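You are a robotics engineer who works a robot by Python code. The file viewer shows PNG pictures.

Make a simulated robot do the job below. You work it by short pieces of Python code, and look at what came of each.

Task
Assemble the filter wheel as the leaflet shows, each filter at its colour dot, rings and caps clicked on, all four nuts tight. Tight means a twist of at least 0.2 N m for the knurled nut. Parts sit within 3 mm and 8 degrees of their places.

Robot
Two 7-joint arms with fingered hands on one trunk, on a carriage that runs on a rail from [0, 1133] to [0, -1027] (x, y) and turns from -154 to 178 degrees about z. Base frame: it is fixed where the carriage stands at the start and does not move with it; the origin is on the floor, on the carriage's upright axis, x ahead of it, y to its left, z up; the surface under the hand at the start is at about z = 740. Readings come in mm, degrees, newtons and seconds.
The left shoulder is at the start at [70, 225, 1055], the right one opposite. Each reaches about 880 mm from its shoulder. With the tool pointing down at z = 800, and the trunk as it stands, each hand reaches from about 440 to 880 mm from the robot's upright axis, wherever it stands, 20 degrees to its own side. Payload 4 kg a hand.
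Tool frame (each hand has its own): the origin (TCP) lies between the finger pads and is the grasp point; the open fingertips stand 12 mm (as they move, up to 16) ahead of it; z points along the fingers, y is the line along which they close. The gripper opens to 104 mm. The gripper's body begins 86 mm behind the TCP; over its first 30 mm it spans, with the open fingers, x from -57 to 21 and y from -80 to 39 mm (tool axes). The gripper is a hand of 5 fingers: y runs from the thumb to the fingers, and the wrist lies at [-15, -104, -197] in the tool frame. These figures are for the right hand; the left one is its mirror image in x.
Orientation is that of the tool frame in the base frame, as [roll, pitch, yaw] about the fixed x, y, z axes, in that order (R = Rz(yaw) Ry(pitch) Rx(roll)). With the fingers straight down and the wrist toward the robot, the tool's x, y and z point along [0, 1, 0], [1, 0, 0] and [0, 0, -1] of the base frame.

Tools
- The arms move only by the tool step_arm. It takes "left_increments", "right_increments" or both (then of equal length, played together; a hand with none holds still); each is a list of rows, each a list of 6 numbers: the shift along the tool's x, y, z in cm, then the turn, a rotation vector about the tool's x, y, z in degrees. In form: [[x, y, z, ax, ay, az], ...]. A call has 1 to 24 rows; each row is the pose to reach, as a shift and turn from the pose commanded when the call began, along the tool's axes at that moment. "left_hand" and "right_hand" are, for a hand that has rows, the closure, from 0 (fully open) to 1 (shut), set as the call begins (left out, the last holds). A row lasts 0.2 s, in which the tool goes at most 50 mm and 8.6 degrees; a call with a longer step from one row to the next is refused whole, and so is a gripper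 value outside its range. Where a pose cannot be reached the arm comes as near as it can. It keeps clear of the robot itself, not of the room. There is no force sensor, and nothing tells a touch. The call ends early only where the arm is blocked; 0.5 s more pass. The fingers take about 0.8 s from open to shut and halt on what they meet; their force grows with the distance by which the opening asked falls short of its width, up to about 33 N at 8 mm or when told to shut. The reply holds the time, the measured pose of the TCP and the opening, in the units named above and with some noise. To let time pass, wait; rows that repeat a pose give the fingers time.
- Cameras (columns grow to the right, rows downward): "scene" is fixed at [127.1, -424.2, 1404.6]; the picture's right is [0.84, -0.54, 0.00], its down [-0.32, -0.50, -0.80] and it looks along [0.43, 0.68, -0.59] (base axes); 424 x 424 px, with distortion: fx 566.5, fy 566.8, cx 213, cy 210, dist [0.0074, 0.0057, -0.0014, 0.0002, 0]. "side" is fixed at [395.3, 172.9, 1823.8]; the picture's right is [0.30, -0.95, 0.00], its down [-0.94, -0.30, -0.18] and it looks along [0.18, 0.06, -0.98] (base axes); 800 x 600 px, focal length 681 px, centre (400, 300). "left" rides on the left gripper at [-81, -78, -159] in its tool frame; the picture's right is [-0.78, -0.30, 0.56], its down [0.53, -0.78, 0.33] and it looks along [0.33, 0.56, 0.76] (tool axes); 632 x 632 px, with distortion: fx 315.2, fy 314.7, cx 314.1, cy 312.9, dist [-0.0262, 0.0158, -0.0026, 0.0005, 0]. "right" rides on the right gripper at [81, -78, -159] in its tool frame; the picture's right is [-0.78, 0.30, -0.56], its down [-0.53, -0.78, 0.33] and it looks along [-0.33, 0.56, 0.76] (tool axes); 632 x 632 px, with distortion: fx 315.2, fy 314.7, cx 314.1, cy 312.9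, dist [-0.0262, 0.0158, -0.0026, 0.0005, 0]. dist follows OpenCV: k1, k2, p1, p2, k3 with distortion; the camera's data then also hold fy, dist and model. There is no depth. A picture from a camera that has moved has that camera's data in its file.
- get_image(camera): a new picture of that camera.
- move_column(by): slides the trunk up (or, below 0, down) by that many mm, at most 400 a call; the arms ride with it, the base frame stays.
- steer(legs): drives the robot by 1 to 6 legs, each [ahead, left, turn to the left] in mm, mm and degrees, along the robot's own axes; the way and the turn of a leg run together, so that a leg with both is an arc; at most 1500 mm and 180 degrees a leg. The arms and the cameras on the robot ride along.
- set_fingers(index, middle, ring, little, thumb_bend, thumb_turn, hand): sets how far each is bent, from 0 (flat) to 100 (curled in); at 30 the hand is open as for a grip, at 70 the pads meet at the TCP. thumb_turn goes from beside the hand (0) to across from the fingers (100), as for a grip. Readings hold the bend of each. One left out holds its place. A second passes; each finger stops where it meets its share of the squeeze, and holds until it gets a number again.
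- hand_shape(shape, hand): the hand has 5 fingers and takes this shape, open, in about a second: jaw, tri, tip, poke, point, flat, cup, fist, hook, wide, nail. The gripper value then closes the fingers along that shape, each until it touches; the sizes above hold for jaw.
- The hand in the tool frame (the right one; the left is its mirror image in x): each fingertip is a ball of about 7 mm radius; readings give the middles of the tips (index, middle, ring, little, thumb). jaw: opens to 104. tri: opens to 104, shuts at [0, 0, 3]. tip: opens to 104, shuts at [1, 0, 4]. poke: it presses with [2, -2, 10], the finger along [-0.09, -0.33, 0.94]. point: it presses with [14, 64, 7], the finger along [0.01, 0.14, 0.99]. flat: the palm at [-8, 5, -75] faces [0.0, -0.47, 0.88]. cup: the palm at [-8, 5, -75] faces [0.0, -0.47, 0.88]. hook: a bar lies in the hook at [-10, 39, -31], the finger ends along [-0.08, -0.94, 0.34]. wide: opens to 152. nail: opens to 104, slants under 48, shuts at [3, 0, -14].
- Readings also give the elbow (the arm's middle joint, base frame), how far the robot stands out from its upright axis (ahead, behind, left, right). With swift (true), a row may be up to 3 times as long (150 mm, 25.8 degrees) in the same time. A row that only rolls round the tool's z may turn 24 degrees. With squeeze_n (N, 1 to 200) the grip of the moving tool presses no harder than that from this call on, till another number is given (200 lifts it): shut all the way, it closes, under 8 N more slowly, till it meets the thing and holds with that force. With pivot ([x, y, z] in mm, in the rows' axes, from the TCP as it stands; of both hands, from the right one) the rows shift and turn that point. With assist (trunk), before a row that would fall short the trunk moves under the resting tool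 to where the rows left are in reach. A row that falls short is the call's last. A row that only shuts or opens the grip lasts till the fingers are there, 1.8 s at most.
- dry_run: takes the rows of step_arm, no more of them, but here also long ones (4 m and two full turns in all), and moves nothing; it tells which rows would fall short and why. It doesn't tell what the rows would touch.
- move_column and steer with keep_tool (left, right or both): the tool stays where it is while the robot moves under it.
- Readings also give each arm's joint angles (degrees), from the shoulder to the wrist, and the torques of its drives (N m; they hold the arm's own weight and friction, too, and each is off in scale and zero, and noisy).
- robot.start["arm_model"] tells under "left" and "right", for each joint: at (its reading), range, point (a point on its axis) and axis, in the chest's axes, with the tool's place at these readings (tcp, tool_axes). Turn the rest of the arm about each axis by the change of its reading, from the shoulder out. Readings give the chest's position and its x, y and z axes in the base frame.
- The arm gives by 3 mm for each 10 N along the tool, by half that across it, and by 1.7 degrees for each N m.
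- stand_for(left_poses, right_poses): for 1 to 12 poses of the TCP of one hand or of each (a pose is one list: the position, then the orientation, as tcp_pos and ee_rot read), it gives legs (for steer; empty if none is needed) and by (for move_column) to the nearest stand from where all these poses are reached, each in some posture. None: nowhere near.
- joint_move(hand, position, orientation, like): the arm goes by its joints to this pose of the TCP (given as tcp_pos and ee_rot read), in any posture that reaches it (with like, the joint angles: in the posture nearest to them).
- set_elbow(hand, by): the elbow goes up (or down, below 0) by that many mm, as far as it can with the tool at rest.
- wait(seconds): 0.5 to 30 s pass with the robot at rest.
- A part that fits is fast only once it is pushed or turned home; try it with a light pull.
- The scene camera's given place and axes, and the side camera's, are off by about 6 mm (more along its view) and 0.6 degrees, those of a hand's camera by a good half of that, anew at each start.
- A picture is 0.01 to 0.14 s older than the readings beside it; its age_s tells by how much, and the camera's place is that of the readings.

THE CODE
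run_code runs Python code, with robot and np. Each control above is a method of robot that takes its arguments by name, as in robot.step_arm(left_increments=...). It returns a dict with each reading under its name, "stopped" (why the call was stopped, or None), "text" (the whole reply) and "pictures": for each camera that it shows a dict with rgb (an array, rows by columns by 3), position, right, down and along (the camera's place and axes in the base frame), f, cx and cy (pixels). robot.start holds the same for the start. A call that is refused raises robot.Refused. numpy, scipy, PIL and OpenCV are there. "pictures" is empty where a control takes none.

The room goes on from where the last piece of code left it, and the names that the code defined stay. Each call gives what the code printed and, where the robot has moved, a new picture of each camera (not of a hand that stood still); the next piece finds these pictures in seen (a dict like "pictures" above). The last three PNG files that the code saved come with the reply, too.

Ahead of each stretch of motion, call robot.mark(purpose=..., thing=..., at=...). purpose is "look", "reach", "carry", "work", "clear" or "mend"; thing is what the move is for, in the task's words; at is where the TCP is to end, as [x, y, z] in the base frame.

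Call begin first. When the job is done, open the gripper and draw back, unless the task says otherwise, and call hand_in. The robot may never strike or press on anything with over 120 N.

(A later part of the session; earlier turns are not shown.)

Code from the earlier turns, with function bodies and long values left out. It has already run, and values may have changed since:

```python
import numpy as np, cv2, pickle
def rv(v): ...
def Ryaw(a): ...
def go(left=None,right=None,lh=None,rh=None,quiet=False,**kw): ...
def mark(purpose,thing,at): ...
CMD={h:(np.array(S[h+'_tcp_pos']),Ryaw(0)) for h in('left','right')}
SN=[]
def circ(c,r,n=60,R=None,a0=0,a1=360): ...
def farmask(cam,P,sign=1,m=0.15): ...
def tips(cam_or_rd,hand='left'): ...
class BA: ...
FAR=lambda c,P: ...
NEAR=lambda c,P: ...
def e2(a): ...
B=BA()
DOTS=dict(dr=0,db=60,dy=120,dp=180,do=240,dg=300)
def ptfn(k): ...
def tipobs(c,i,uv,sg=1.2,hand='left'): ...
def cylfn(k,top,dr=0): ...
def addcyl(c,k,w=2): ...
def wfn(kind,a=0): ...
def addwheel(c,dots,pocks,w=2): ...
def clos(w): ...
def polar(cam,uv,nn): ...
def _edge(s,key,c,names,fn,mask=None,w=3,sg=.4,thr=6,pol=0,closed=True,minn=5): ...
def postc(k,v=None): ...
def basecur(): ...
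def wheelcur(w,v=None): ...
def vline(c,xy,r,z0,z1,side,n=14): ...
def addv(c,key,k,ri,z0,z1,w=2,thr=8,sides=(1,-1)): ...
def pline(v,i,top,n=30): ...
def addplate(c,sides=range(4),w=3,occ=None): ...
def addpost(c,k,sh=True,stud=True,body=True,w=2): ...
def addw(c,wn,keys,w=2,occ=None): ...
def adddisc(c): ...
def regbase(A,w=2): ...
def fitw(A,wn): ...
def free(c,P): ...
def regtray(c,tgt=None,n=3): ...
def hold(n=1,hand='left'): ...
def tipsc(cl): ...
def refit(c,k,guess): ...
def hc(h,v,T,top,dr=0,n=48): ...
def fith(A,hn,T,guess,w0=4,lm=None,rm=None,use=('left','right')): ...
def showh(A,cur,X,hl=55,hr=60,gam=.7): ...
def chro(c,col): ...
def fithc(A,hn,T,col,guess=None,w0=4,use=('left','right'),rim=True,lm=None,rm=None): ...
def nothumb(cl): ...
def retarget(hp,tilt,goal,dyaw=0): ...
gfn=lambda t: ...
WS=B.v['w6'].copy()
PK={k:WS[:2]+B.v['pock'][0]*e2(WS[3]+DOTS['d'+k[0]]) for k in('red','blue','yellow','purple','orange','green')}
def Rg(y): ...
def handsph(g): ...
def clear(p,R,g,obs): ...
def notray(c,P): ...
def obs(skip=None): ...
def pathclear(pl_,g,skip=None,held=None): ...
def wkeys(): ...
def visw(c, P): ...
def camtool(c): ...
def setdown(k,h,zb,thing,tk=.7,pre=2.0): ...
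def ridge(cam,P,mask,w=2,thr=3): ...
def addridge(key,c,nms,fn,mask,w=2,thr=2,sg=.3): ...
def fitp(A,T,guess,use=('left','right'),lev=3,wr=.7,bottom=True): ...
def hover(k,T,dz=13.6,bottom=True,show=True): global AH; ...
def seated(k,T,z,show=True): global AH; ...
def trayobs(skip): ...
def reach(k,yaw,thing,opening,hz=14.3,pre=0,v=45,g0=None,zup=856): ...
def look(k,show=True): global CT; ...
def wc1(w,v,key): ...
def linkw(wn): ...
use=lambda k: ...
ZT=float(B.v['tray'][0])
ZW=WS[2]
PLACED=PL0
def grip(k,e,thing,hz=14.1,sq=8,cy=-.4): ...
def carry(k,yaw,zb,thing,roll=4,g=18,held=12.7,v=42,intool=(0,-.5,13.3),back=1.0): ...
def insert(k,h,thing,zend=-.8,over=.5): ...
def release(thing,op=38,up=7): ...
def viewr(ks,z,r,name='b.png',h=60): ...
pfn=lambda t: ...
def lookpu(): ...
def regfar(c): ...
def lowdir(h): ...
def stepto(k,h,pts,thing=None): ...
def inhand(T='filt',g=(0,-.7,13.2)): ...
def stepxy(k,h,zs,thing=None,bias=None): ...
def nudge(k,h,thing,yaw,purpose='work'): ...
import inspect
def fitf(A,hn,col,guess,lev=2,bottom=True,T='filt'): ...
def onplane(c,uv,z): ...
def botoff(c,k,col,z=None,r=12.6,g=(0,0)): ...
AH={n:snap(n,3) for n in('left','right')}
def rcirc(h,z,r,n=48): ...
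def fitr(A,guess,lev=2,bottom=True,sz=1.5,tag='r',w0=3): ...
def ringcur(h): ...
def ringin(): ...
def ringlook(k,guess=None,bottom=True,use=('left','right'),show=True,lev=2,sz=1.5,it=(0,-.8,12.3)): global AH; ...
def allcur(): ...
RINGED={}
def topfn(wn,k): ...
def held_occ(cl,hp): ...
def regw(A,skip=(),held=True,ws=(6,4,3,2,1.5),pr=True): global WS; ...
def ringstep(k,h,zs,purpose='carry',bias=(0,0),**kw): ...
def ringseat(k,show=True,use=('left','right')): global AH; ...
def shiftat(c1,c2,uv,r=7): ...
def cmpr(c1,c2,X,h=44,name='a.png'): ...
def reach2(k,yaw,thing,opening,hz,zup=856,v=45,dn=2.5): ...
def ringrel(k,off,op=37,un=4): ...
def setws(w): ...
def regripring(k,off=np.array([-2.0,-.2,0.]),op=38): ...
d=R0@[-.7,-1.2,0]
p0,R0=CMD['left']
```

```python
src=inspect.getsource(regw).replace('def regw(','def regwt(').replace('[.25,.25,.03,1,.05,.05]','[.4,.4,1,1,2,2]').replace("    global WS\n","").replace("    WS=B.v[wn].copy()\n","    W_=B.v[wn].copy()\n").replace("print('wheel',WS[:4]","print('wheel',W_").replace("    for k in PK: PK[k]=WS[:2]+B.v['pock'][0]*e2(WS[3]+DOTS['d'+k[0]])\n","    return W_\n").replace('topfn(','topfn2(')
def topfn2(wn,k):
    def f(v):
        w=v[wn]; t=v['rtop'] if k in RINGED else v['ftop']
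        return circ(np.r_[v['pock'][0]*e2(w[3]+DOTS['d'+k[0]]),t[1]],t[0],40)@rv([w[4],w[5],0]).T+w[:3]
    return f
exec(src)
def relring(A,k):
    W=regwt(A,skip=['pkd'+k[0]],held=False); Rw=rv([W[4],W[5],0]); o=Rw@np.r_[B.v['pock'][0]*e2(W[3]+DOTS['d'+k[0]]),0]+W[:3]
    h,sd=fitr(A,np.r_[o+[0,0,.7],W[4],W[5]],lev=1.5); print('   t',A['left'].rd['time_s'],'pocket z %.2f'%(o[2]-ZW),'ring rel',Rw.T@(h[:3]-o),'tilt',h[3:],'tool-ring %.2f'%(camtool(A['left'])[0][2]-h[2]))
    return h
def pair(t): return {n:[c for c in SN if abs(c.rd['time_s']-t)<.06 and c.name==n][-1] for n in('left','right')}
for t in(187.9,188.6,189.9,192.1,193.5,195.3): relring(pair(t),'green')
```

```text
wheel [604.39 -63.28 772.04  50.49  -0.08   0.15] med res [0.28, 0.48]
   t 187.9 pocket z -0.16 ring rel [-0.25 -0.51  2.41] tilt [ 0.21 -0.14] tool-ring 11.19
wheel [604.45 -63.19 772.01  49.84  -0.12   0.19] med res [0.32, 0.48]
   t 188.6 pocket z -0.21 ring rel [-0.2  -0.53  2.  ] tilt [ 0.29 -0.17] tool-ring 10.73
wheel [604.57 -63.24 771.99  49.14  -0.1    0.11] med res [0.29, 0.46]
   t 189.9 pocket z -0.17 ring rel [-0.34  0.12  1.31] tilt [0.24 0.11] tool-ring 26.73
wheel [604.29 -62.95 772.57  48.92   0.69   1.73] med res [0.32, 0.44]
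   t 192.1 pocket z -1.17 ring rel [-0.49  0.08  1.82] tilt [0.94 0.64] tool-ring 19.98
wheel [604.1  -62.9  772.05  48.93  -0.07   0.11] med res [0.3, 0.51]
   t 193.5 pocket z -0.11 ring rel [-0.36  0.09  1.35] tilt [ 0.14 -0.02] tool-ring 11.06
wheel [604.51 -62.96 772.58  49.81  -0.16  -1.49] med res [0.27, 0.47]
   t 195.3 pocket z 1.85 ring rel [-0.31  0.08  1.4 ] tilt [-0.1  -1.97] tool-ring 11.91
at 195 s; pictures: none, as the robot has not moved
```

```python
sv=dict(RINGED); svp=dict(PLACED); W0=WS.copy()
RINGED.pop('green'); PLACED['green']=(12.7,780.1); WS[3]=51.4
for t in(178.9,179.6): relring(pair(t),'orange')
RINGED.pop('orange'); PLACED['orange']=(12.7,780.1)
for t,a in((160.9,48.5),(162.2,48.7),(163.7,49),(164.6,50),(166.1,51.3),(167.9,51.3),(168.5,51.5)): WS[3]=a; relring(pair(t),'purple')
RINGED.update(sv); PLACED.update(svp); WS[:]=W0
```

```text
wheel [604.37 -63.21 771.88  51.44  -0.12   0.09] med res [0.46, 0.48]
   t 178.9 pocket z -0.12 ring rel [0.82 0.17 0.61] tilt [-0.3  -0.31] tool-ring 11.63
wheel [604.33 -63.25 771.86  51.47  -0.2    0.01] med res [0.46, 0.51]
   t 179.6 pocket z -0.04 ring rel [0.4  0.18 0.15] tilt [-0.5 -0.1] tool-ring 13.68
wheel [604.39 -62.93 771.95  48.85   0.41  -0.45] med res [0.36, 0.41]
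   t 160.9 pocket z -0.67 ring rel [-0.15 -0.43  0.87] tilt [ 1.18 -0.31] tool-ring 11.68
wheel [604.35 -62.86 771.77  48.81  -0.04   0.08] med res [0.26, 0.4]
   t 162.2 pocket z -0.23 ring rel [-0.13 -0.39  0.74] tilt [0.5  0.36] tool-ring 24.37
wheel [604.39 -62.85 771.92  49.07   0.36  -0.34] med res [0.3, 0.42]
   t 163.7 pocket z -0.60 ring rel [-0.04 -0.47  0.52] tilt [ 0.88 -0.51] tool-ring 22.87
wheel [604.09 -63.11 772.83  50.26   1.39  -1.18] med res [0.3, 0.38]
   t 164.6 pocket z -0.90 ring rel [-0.3   0.47  0.07] tilt [ 1.37 -1.3 ] tool-ring 22.33
wheel [604.21 -62.92 772.27  52.16   0.16   0.06] med res [0.36, 0.38]
   t 166.1 pocket z 0.11 ring rel [-0.59  0.48  0.51] tilt [0.33 0.18] tool-ring 12.73
wheel [604.2  -62.79 771.97  51.3   -0.04  -0.03] med res [0.4, 0.31]
   t 167.9 pocket z -0.09 ring rel [ 0.35 -0.49  0.49] tilt [-0.29  0.  ] tool-ring 13.58
wheel [604.48 -62.75 772.12  51.48  -1.26   1.14] med res [0.24, 0.3]
   t 168.5 pocket z 1.59 ring rel [ 0.01 -0.54  0.7 ] tilt [-1.2   0.69] tool-ring 14.01
at 195 s; pictures: none, as the robot has not moved
```

```python
setws([604.4,-63.0,772.07,49.5])
print([(y,clear(np.r_[B.v['R6'],ZT+13],Ryaw(y),28.5,trayobs('R6'))[0]) for y in(40,44,46,48,50,54)])
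print([(y,clear(np.r_[PK['yellow'],ZW+12],Ryaw(y),29,obs('yellow'))) for y in(30,40,45,50,55,60,80)])
TOFF=np.array([-1.0,.1,-1.0])
e=reach2('R6',47,'black ring',41,13.3,dn=3)
```

```text
[(40, np.float64(2.6)), (44, np.float64(3.9)), (46, np.float64(4.6)), (48, np.float64(4.9)), (50, np.float64(4.3)), (54, np.float64(3.1))]
[(30, (np.float64(-1.8), 'p4s')), (40, (np.float64(2.5), 'blue')), (45, (np.float64(3.3), 'blue')), (50, (np.float64(4.4), 'blue')), (55, (np.float64(3.1), 'blue')), (60, (np.float64(2.3), 'blue')), (80, (np.float64(3.6), 'purple'))]
tray clearance (np.float64(5.5), 'rim')
19 
left t 199.5 cmd [452.25 154.31 758.83] yaw 47.0 meas-cmd [-1.55  0.49 -2.23] rot [-0.07  0.07  0.  ] w 41.8 stopped None
true-cmd [-2.59 -0.01 -1.88] part in tool [-1.11  0.56 12.42] [[-9.5, 28.5, 4.0], [8.5, 28.5, 4.0]] [0.1, -28.3, 3.1]
at 200 s; pictures: scene, left, side, a.png
```

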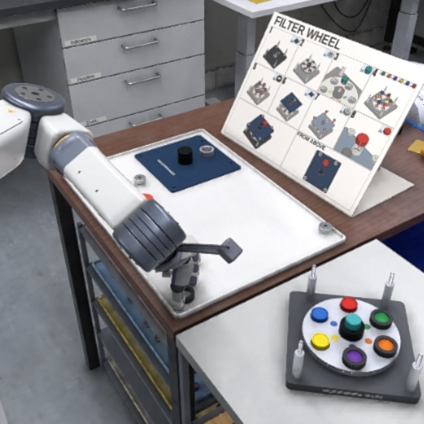

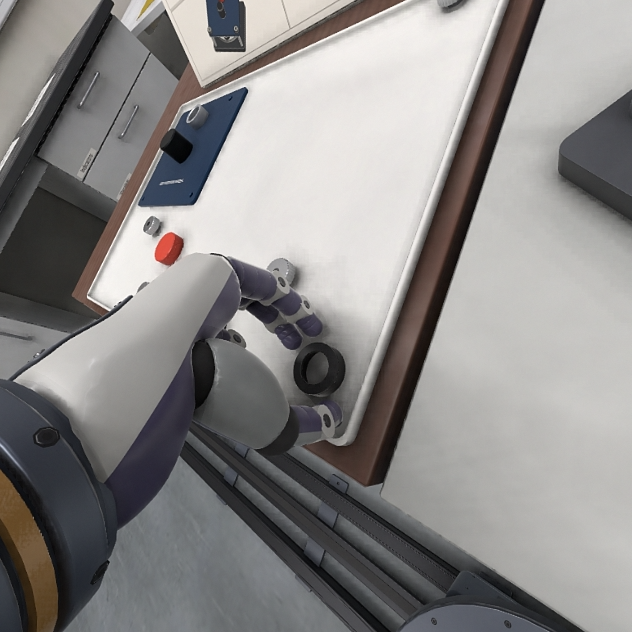

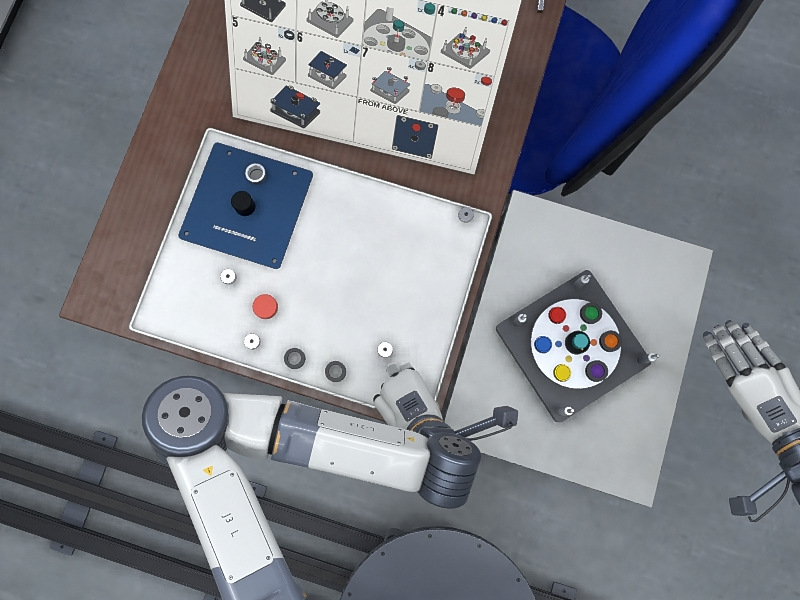

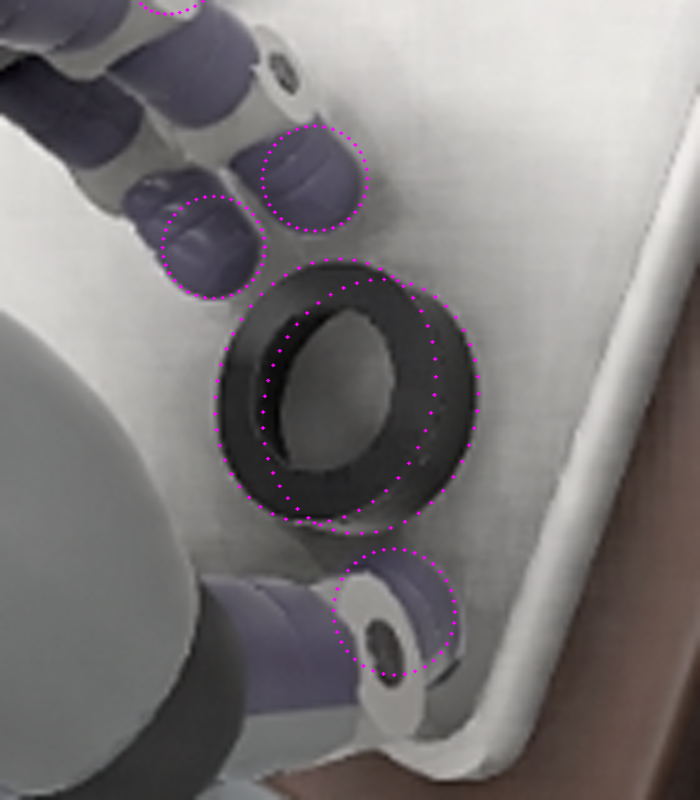

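```python
grip('R6',e,'black ring',hz=13.35,sq=8,cy=-.2)
it=ringin(); assert 11.3<it[2]<13.7 and abs(it[0])<2
BOFF=np.array([-1.7,-.2,-1.0])
carry('yellow',50,ZW+11.3,'black ring',roll=-.01,intool=it,back=0,v=36,g=22,held=16.6)
h=ringlook('yellow',it=it)
```

```text
corr [ 1.33 -0.2   0.93]
left t 200.4 cmd [453.58 154.11 759.76] yaw 47.0 meas-cmd [-2.88 -1.01 -0.96] rot [-0. -0.  0.] w 26.0 stopped None
[[-8.8, 19.4, 4.3], [9.5, 20.1, 4.0]] [0.7, -24.4, 3.5]
height over tray 14.25 old place in tool [ 0.64  0.42 14.25]
in hand [-0.23 -1.11 12.94] tilt [-0.1   0.08]
12 (np.float64(12.5), 'hub') 
left t 203.4 cmd [555.6  -52.34 797.31] yaw 50.0 meas-cmd [ 0.2  -1.56 -0.31] rot [ 0.1 -0.2 -0.2] w 26.6 stopped None
wheel [604.53 -63.45 772.09  50.13] med res [0.36, 0.56]
tool over wheel 26.22 true-cmd [ 0.12 -2.11  0.99]
ring off [1.87 0.81] bottom over wheel 12.51 tilt [1.25 1.52] +- [0.15 0.15 0.2  0.56 0.82] in tool [ 0.83  0.21 13.72]
at 203 s; pictures: scene, left, side, a.png
```

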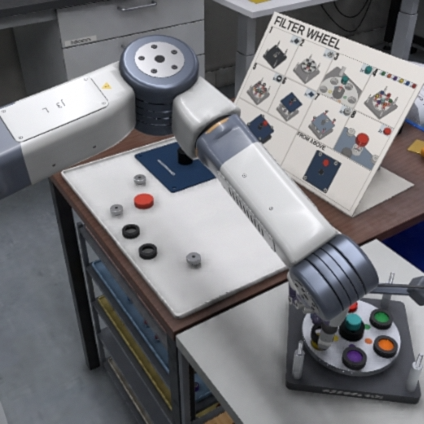

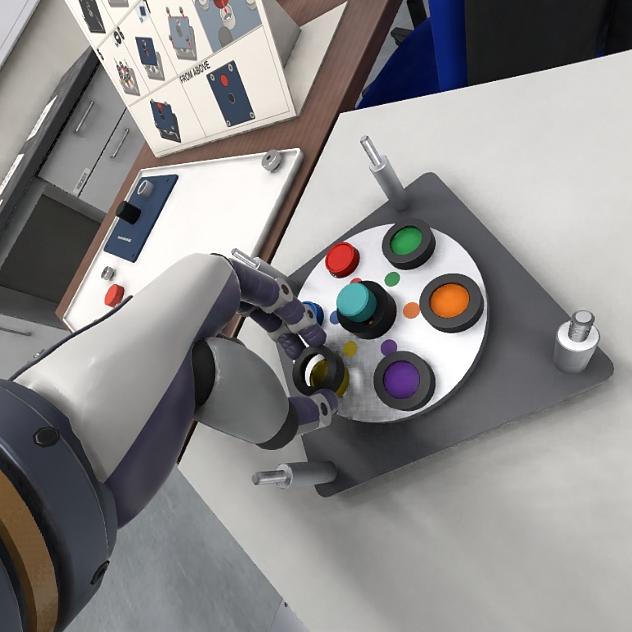

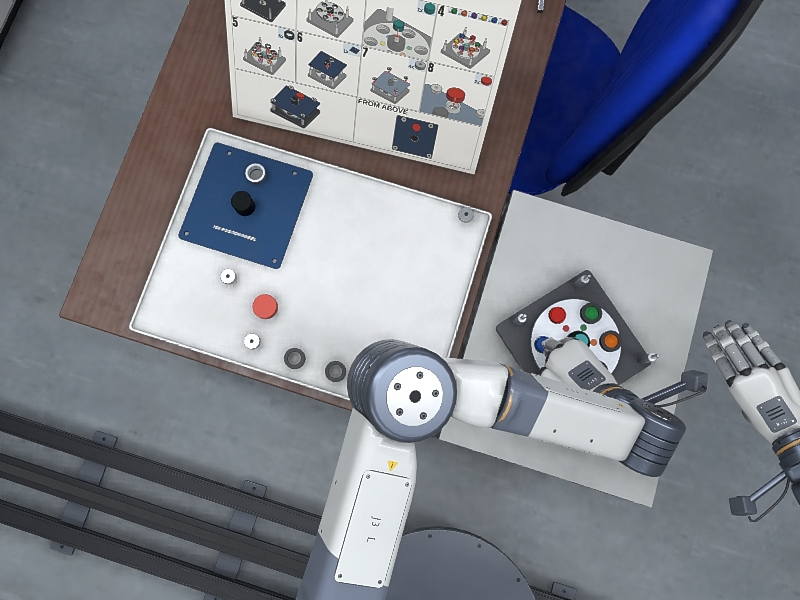

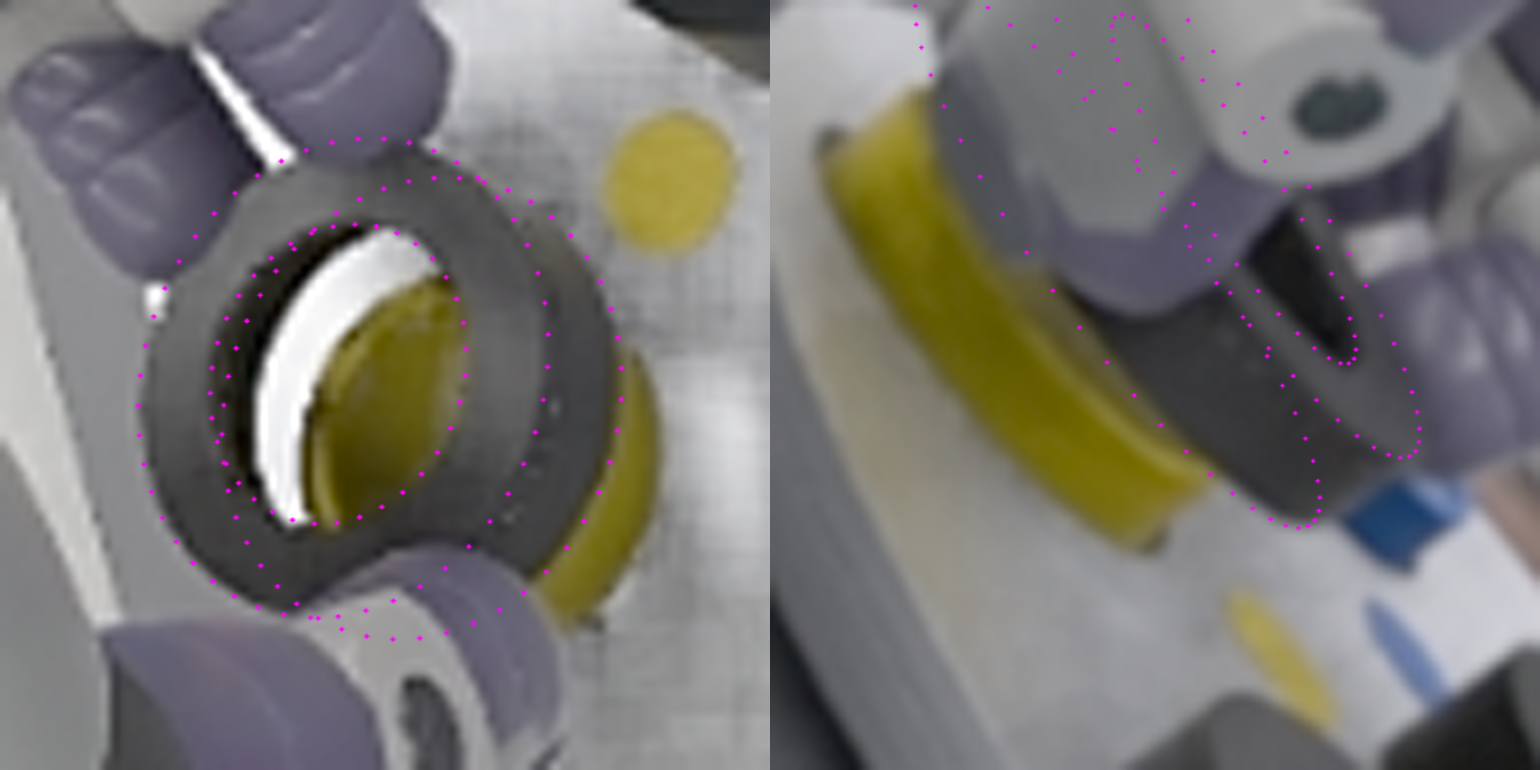

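```python
ringstep('yellow',h,[10.3,8.5,5.8],bias=(.2,0))
h=ringlook('yellow',it=(.6,0,13.5))
```

```text
left t 204.3 cmd [553.93 -53.16 790.6 ] yaw 50.0 meas-cmd [ 0.17 -1.14  1.9 ] rot [ 0.1 -0.2 -0.2] w 25.3 stopped None
wheel [604.51 -63.51 772.1   50.13] med res [0.37, 0.57]
tool over wheel 19.92 true-cmd [-0.46 -1.15  1.4 ]
ring off [-0.3   1.05] bottom over wheel 6.21 tilt [-1.69 -0.68] +- [0.13 0.19 0.24 0.46 0.7 ] in tool [ 0.8   0.26 13.72]
at 204 s; pictures: scene, left, side, a.png
```

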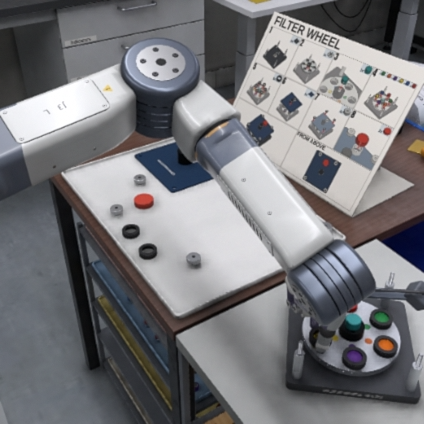

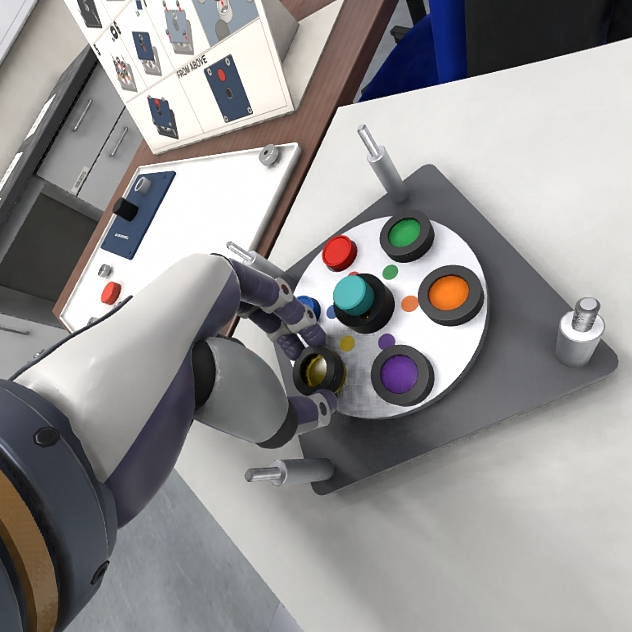

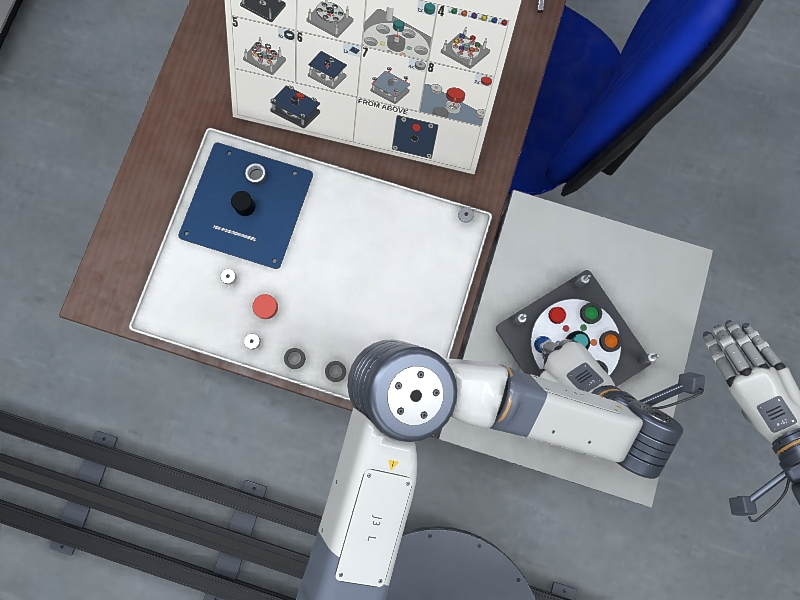

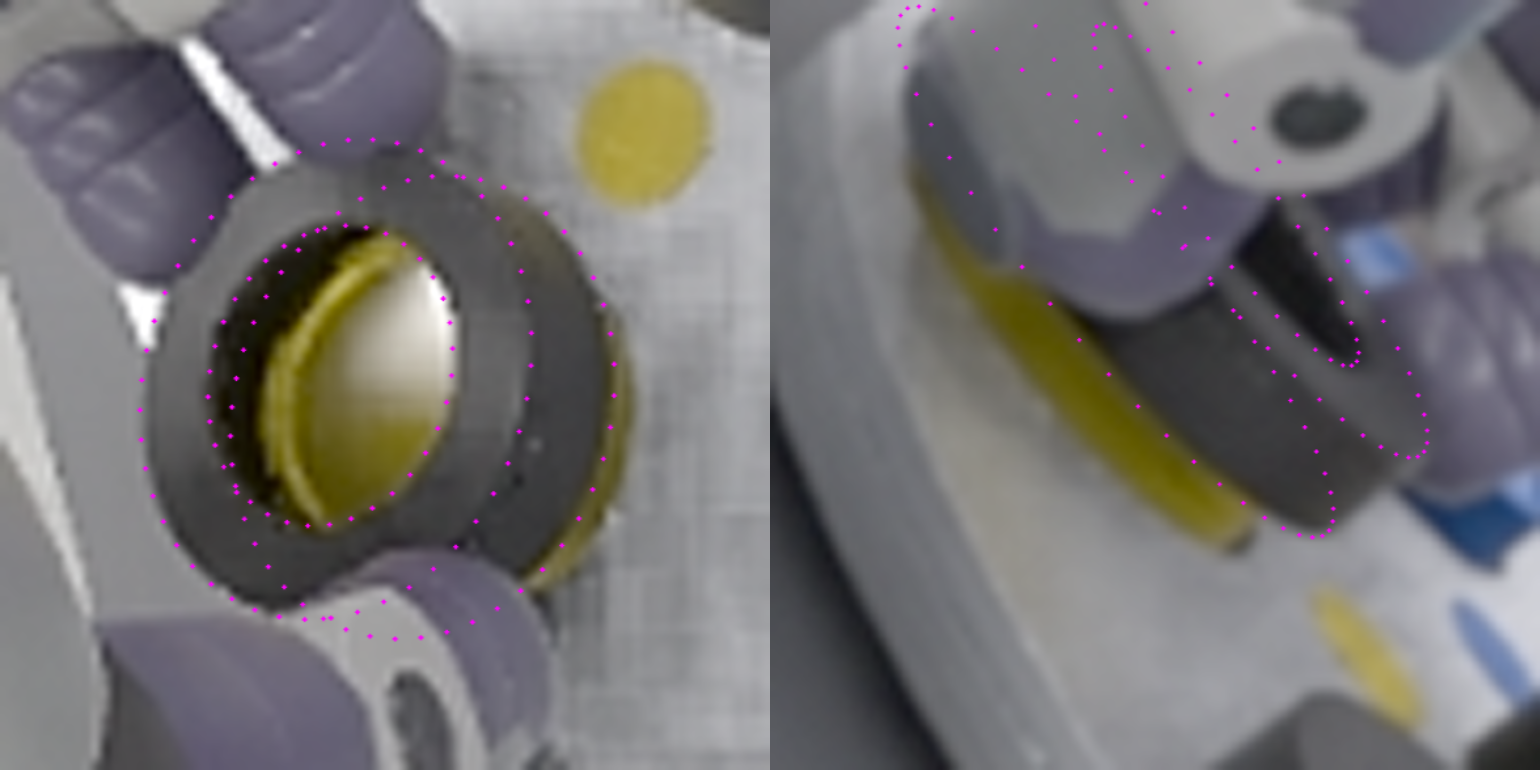

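```python
ringstep('yellow',h,[6,4.5,2,-1,-4],purpose='work',bias=(.1,-.15))
RINGED['yellow']=1; PLACED['yellow']=(16.6,783.3)
h=ringseat('yellow'); relring(AH,'yellow')
```

```text
left t 205.7 cmd [554.33 -54.36 780.4 ] yaw 50.0 meas-cmd [-1.63 -0.54  2.6 ] rot [ 0.11 -0.34 -0.2 ] w 25.6 stopped None
wheel [605.73 -63.04 772.09  50.32] med res [0.65, 0.73]
tool over wheel 9.83 true-cmd [0.91 0.34 1.51]
ring off [0.55 0.23] bottom over wheel -0.87 tilt [-0.57 -1.82] +- [0.14 0.16 0.21 0.48 0.7 ] in tool [ 0.06 -0.19 10.7 ]
wheel [603.51 -64.3  773.79  49.87  -0.45  -1.82] med res [0.31, 0.56]
   t 205.7 pocket z 0.02 ring rel [-0.04  0.25  0.44] tilt [ 0.16 -2.14] tool-ring 12.03
at 206 s; pictures: scene, left, side, a.png
```

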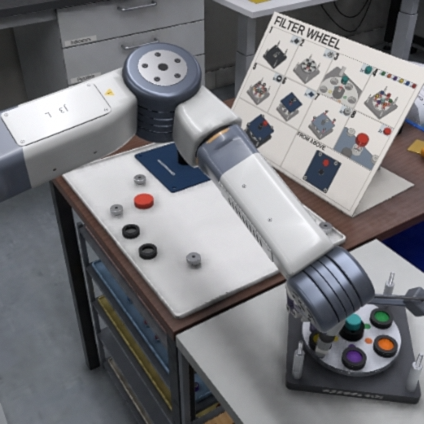

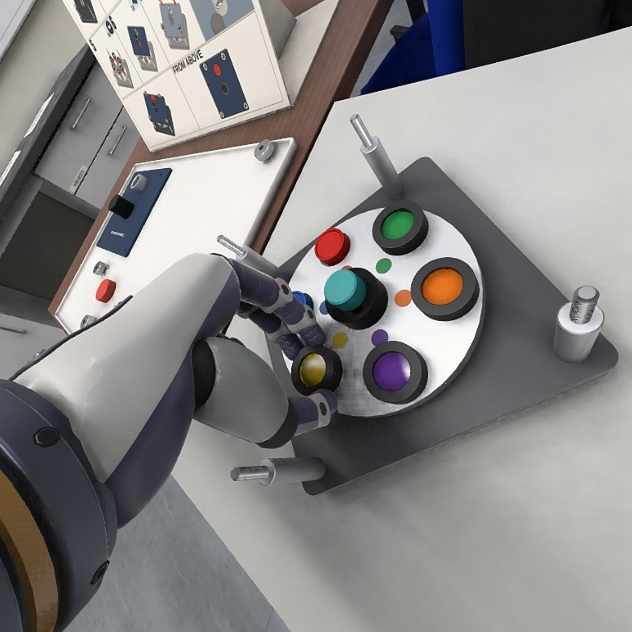

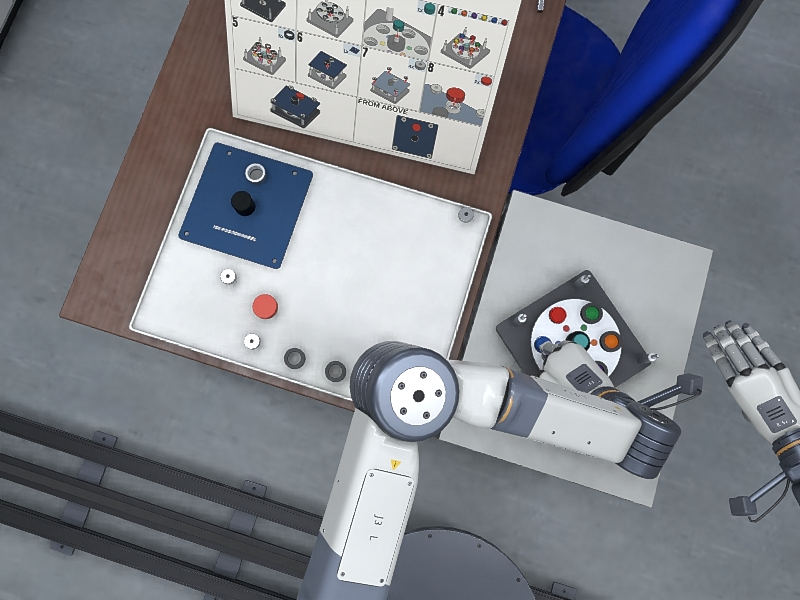

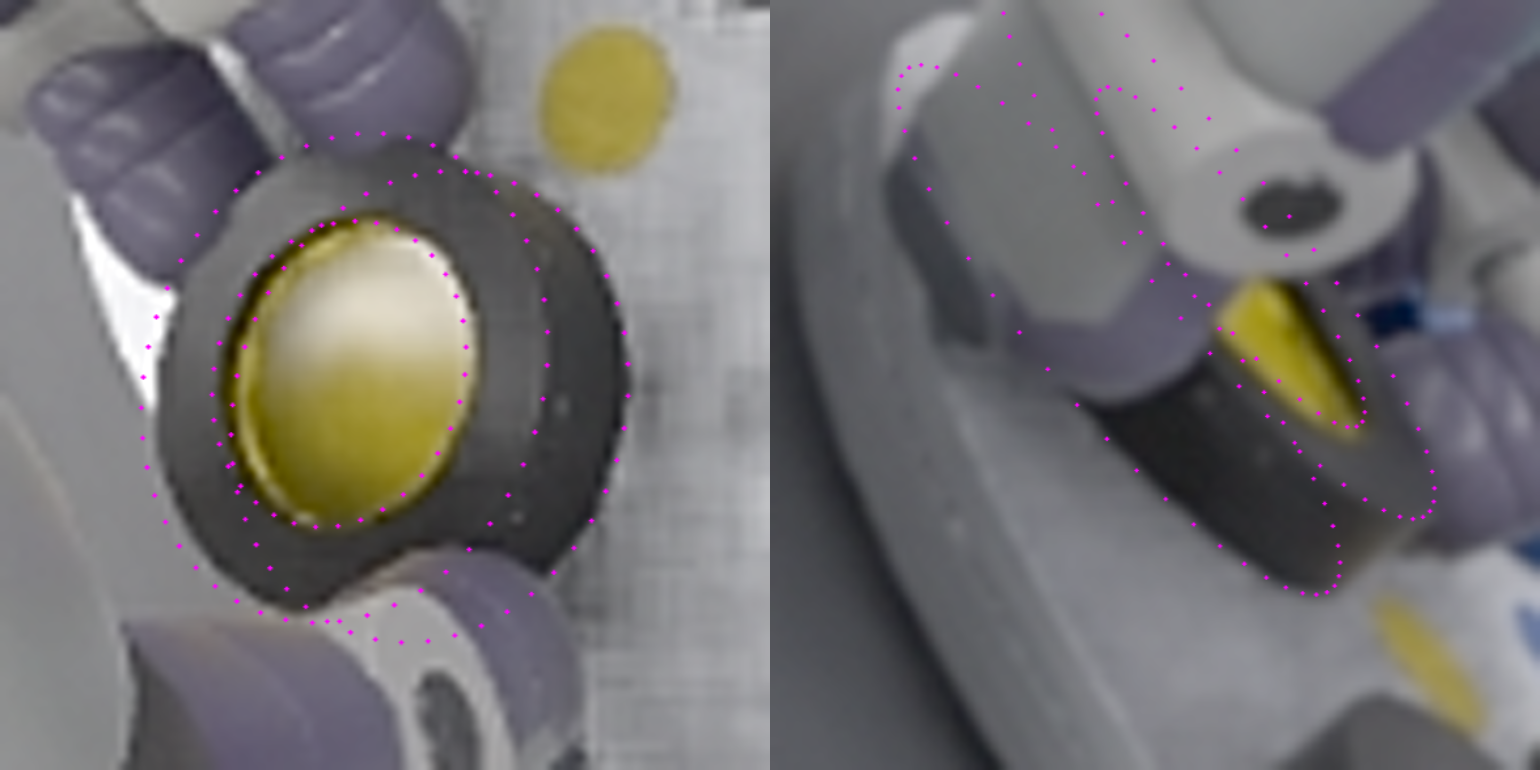

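```python
setws([604.5,-63.4,772.08,50.1])
p0,R0=CMD['left']; mark('work','black ring',p0+[0,0,8]); go([(p0+[0,0,4],R0),(p0+[0,0,8],R0)])
h=ringseat('yellow'); relring(AH,'yellow'); print(camtool(AH['left'])[0]-CMD['left'][0])
```

```text
left t 206.5 cmd [554.33 -54.36 788.4 ] yaw 50.0 meas-cmd [-1.43 -0.74 -0.8 ] rot [ 0.16 -0.12 -0.2 ] w 25.1 stopped None
wheel [604.25 -63.61 772.08  49.71] med res [0.35, 0.51]
tool over wheel 15.36 true-cmd [-1.11 -1.19 -0.96]
ring off [-0.2   0.04] bottom over wheel 1.23 tilt [ 0.81 -0.26] +- [0.14 0.15 0.19 0.5  0.71] in tool [ 1.02  0.72 14.13]
wheel [603.69 -64.25 773.4   49.86   0.12   0.78] med res [0.29, 0.55]
   t 206.5 pocket z 2.04 ring rel [-0.04  0.18  0.34] tilt [0.18 0.18] tool-ring 13.78
[-1.43 -1.47 -0.16]
at 206 s; pictures: scene, left, side, a.png
```

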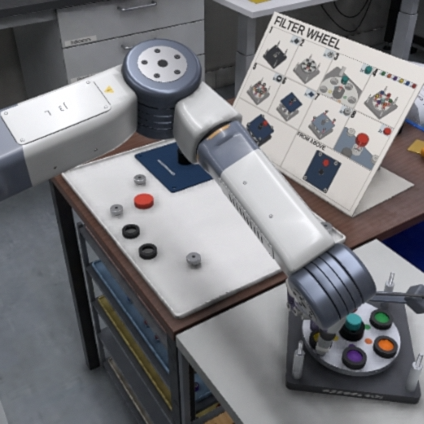

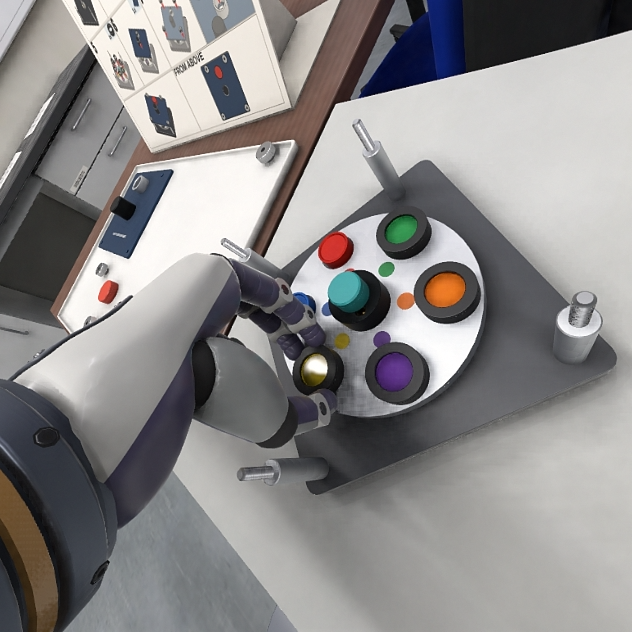

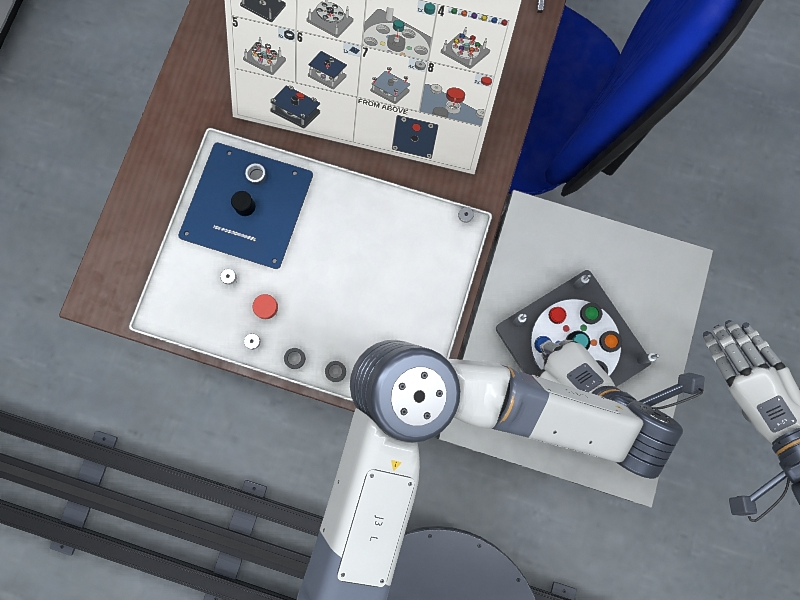

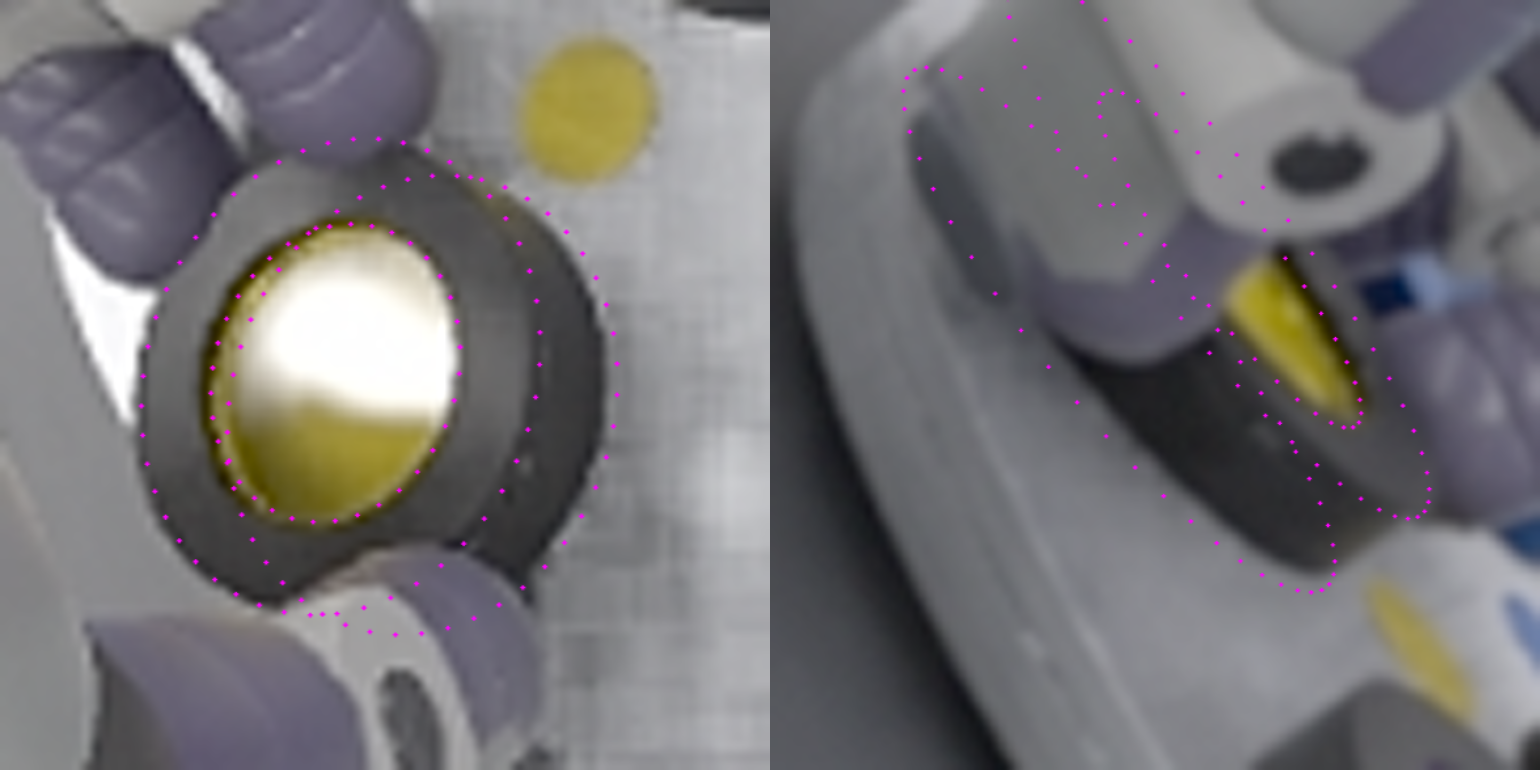

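```python
RINGED.pop('yellow'); PLACED['yellow']=(12.7,780.2)
for t in(203.4,204.3): regwt(pair(t),skip=['pkdy'])
RINGED['yellow']=1; PLACED['yellow']=(16.6,783.3)
print([(y,clear(np.r_[B.v['R4'],ZT+13],Ryaw(y),28.5,trayobs('R4'))[0]) for y in(40,45,50,55,60)])
print([(y,clear(np.r_[PK['blue'],ZW+12],Ryaw(y),28.5,obs('blue'))) for y in range(-20,41,5)])
p,R=camtool(AH['left']); print(clear(p-[0,0,2],R,28.5,obs('yellow')))
```

```text
wheel [604.03 -63.89 773.02  50.11  -0.06  -0.03] med res [0.28, 0.55]
wheel [603.81 -64.08 773.18  50.11  -0.06  -0.06] med res [0.27, 0.54]
[(40, np.float64(2.8)), (45, np.float64(4.4)), (50, np.float64(6.3)), (55, np.float64(8.2)), (60, np.float64(10.3))]
[(-20, (np.float64(2.8), 'red')), (-15, (np.float64(3.7), 'red')), (-10, (np.float64(4.8), 'red')), (-5, (np.float64(3.6), 'red')), (0, (np.float64(2.8), 'red')), (5, (np.float64(2.4), 'red')), (10, (np.float64(2.4), 'red')), (15, (np.float64(3.0), 'red')), (20, (np.float64(3.9), 'yellow')), (25, (np.float64(1.6), 'yellow')), (30, (np.float64(-0.5), 'yellow')), (35, (np.float64(-2.1), 'yellow')), (40, (np.float64(-3.4), 'yellow'))]
(np.float64(7.0), 'blue')
at 206 s; pictures: none, as the robot has not moved
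```

```python
setws([604.4,-63.4,772.08,49.9]); TOFF=np.array([-1.7,0,-1.2])
e=reach2('R4',49,'black ring',41,13.5,dn=2.5)
```

```text
tray clearance (np.float64(6.4), 'rim')
15 
left t 209.9 cmd [453.06 282.5  759.23] yaw 49.0 meas-cmd [-2.66  0.3   0.87] rot [0.07 0.08 0.2 ] w 40.7 stopped None
true-cmd [-1.75  0.7  -0.93] part in tool [-0.53 -1.11 13.77] [[-8.5, 28.1, 3.9], [7.6, 27.4, 3.8]] [0.0, -28.4, 3.2]
at 210 s; pictures: scene, left, side, a.png
```

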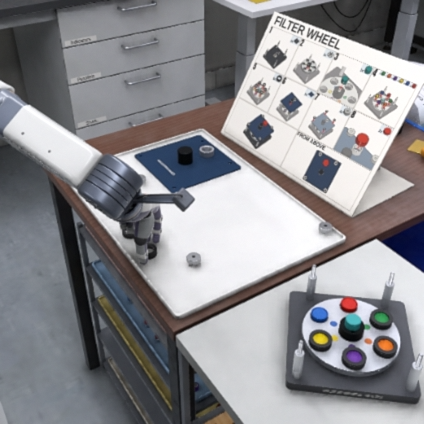

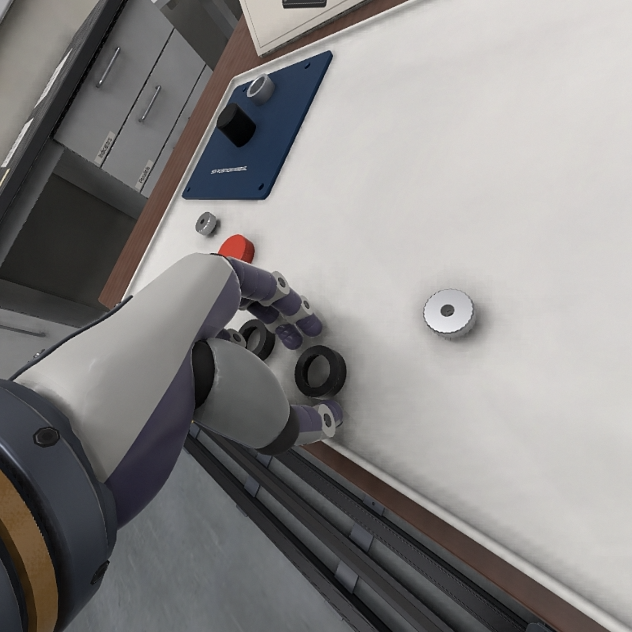

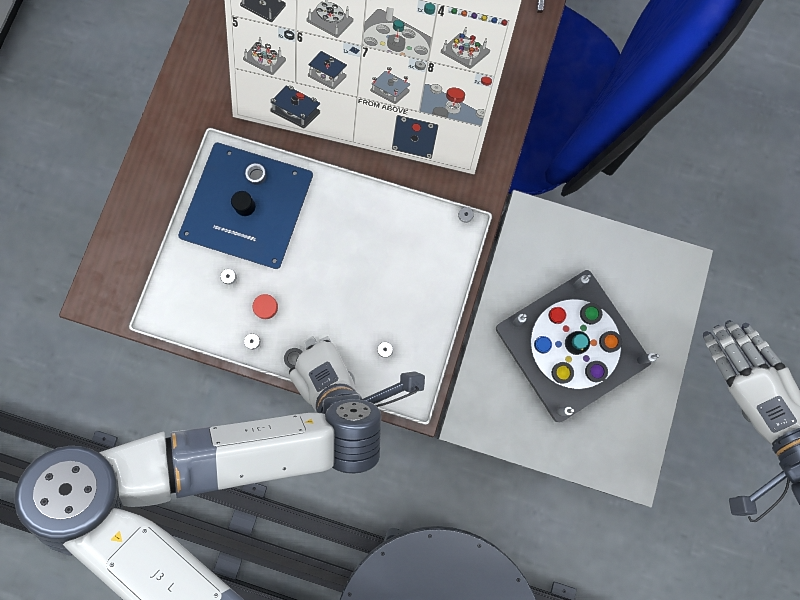

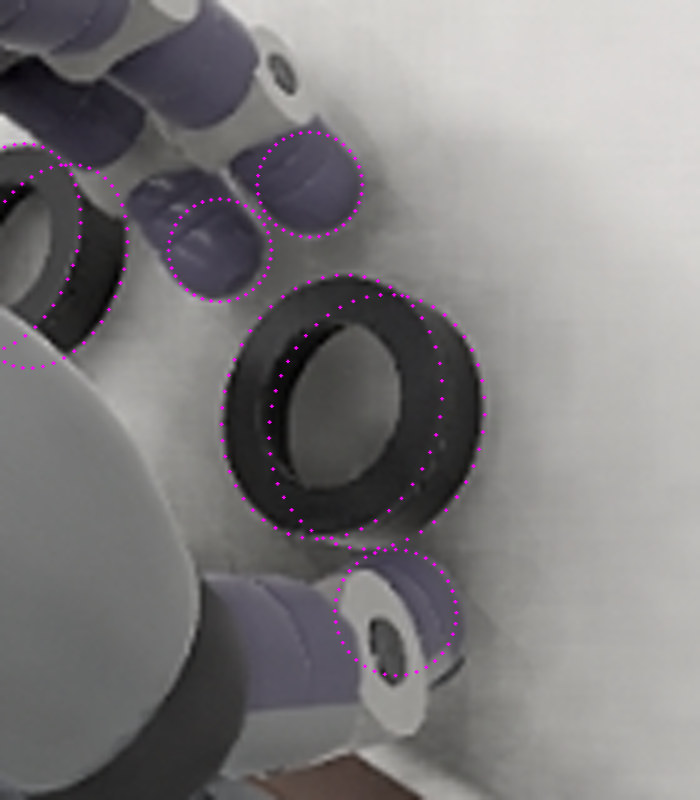

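```python
CR4=CT
grip('R4',e,'black ring',hz=13.2,sq=8,cy=-.4)
it=ringin(); assert 11.3<it[2]<13.7 and abs(it[0])<2
BOFF=np.array([-1.2,-.4,-.5])
carry('blue',18,ZW+11.0,'black ring',roll=-.01,intool=it,back=0,v=36,g=22,held=16.6)
h=ringlook('blue',it=it)
```

```text
corr [-0.06 -0.88 -0.57]
left t 210.8 cmd [453.   281.61 758.67] yaw 49.0 meas-cmd [-2.2   0.29  0.93] rot [0.07 0.08 0.2 ] w 25.5 stopped None
[[-9.8, 18.9, 5.0], [8.5, 19.9, 3.7]] [0.4, -25.4, 3.6]
height over tray 14.07 old place in tool [ 1.09 -0.38 14.07]
in hand [ 0.23 -2.31 12.97] tilt [-0.41  0.43]
15 (np.float64(12.0), 'red') 
left t 214.3 cmd [590.2  -13.69 796.54] yaw 18.0 meas-cmd [-0.4  -0.81  1.86] rot [ 0.07 -0.19 -0.1 ] w 24.5 stopped None
wheel [604.49 -63.11 772.07  49.76] med res [0.29, 0.54]
tool over wheel 25.00 true-cmd [-0.43 -1.2   0.53]
ring off [ 1.85 -0.12] bottom over wheel 12.01 tilt [0.25 0.64] +- [0.16 0.14 0.16 0.39 0.68] in tool [ 0.79 -0.83 12.99]
at 214 s; pictures: scene, left, side, a.png
```

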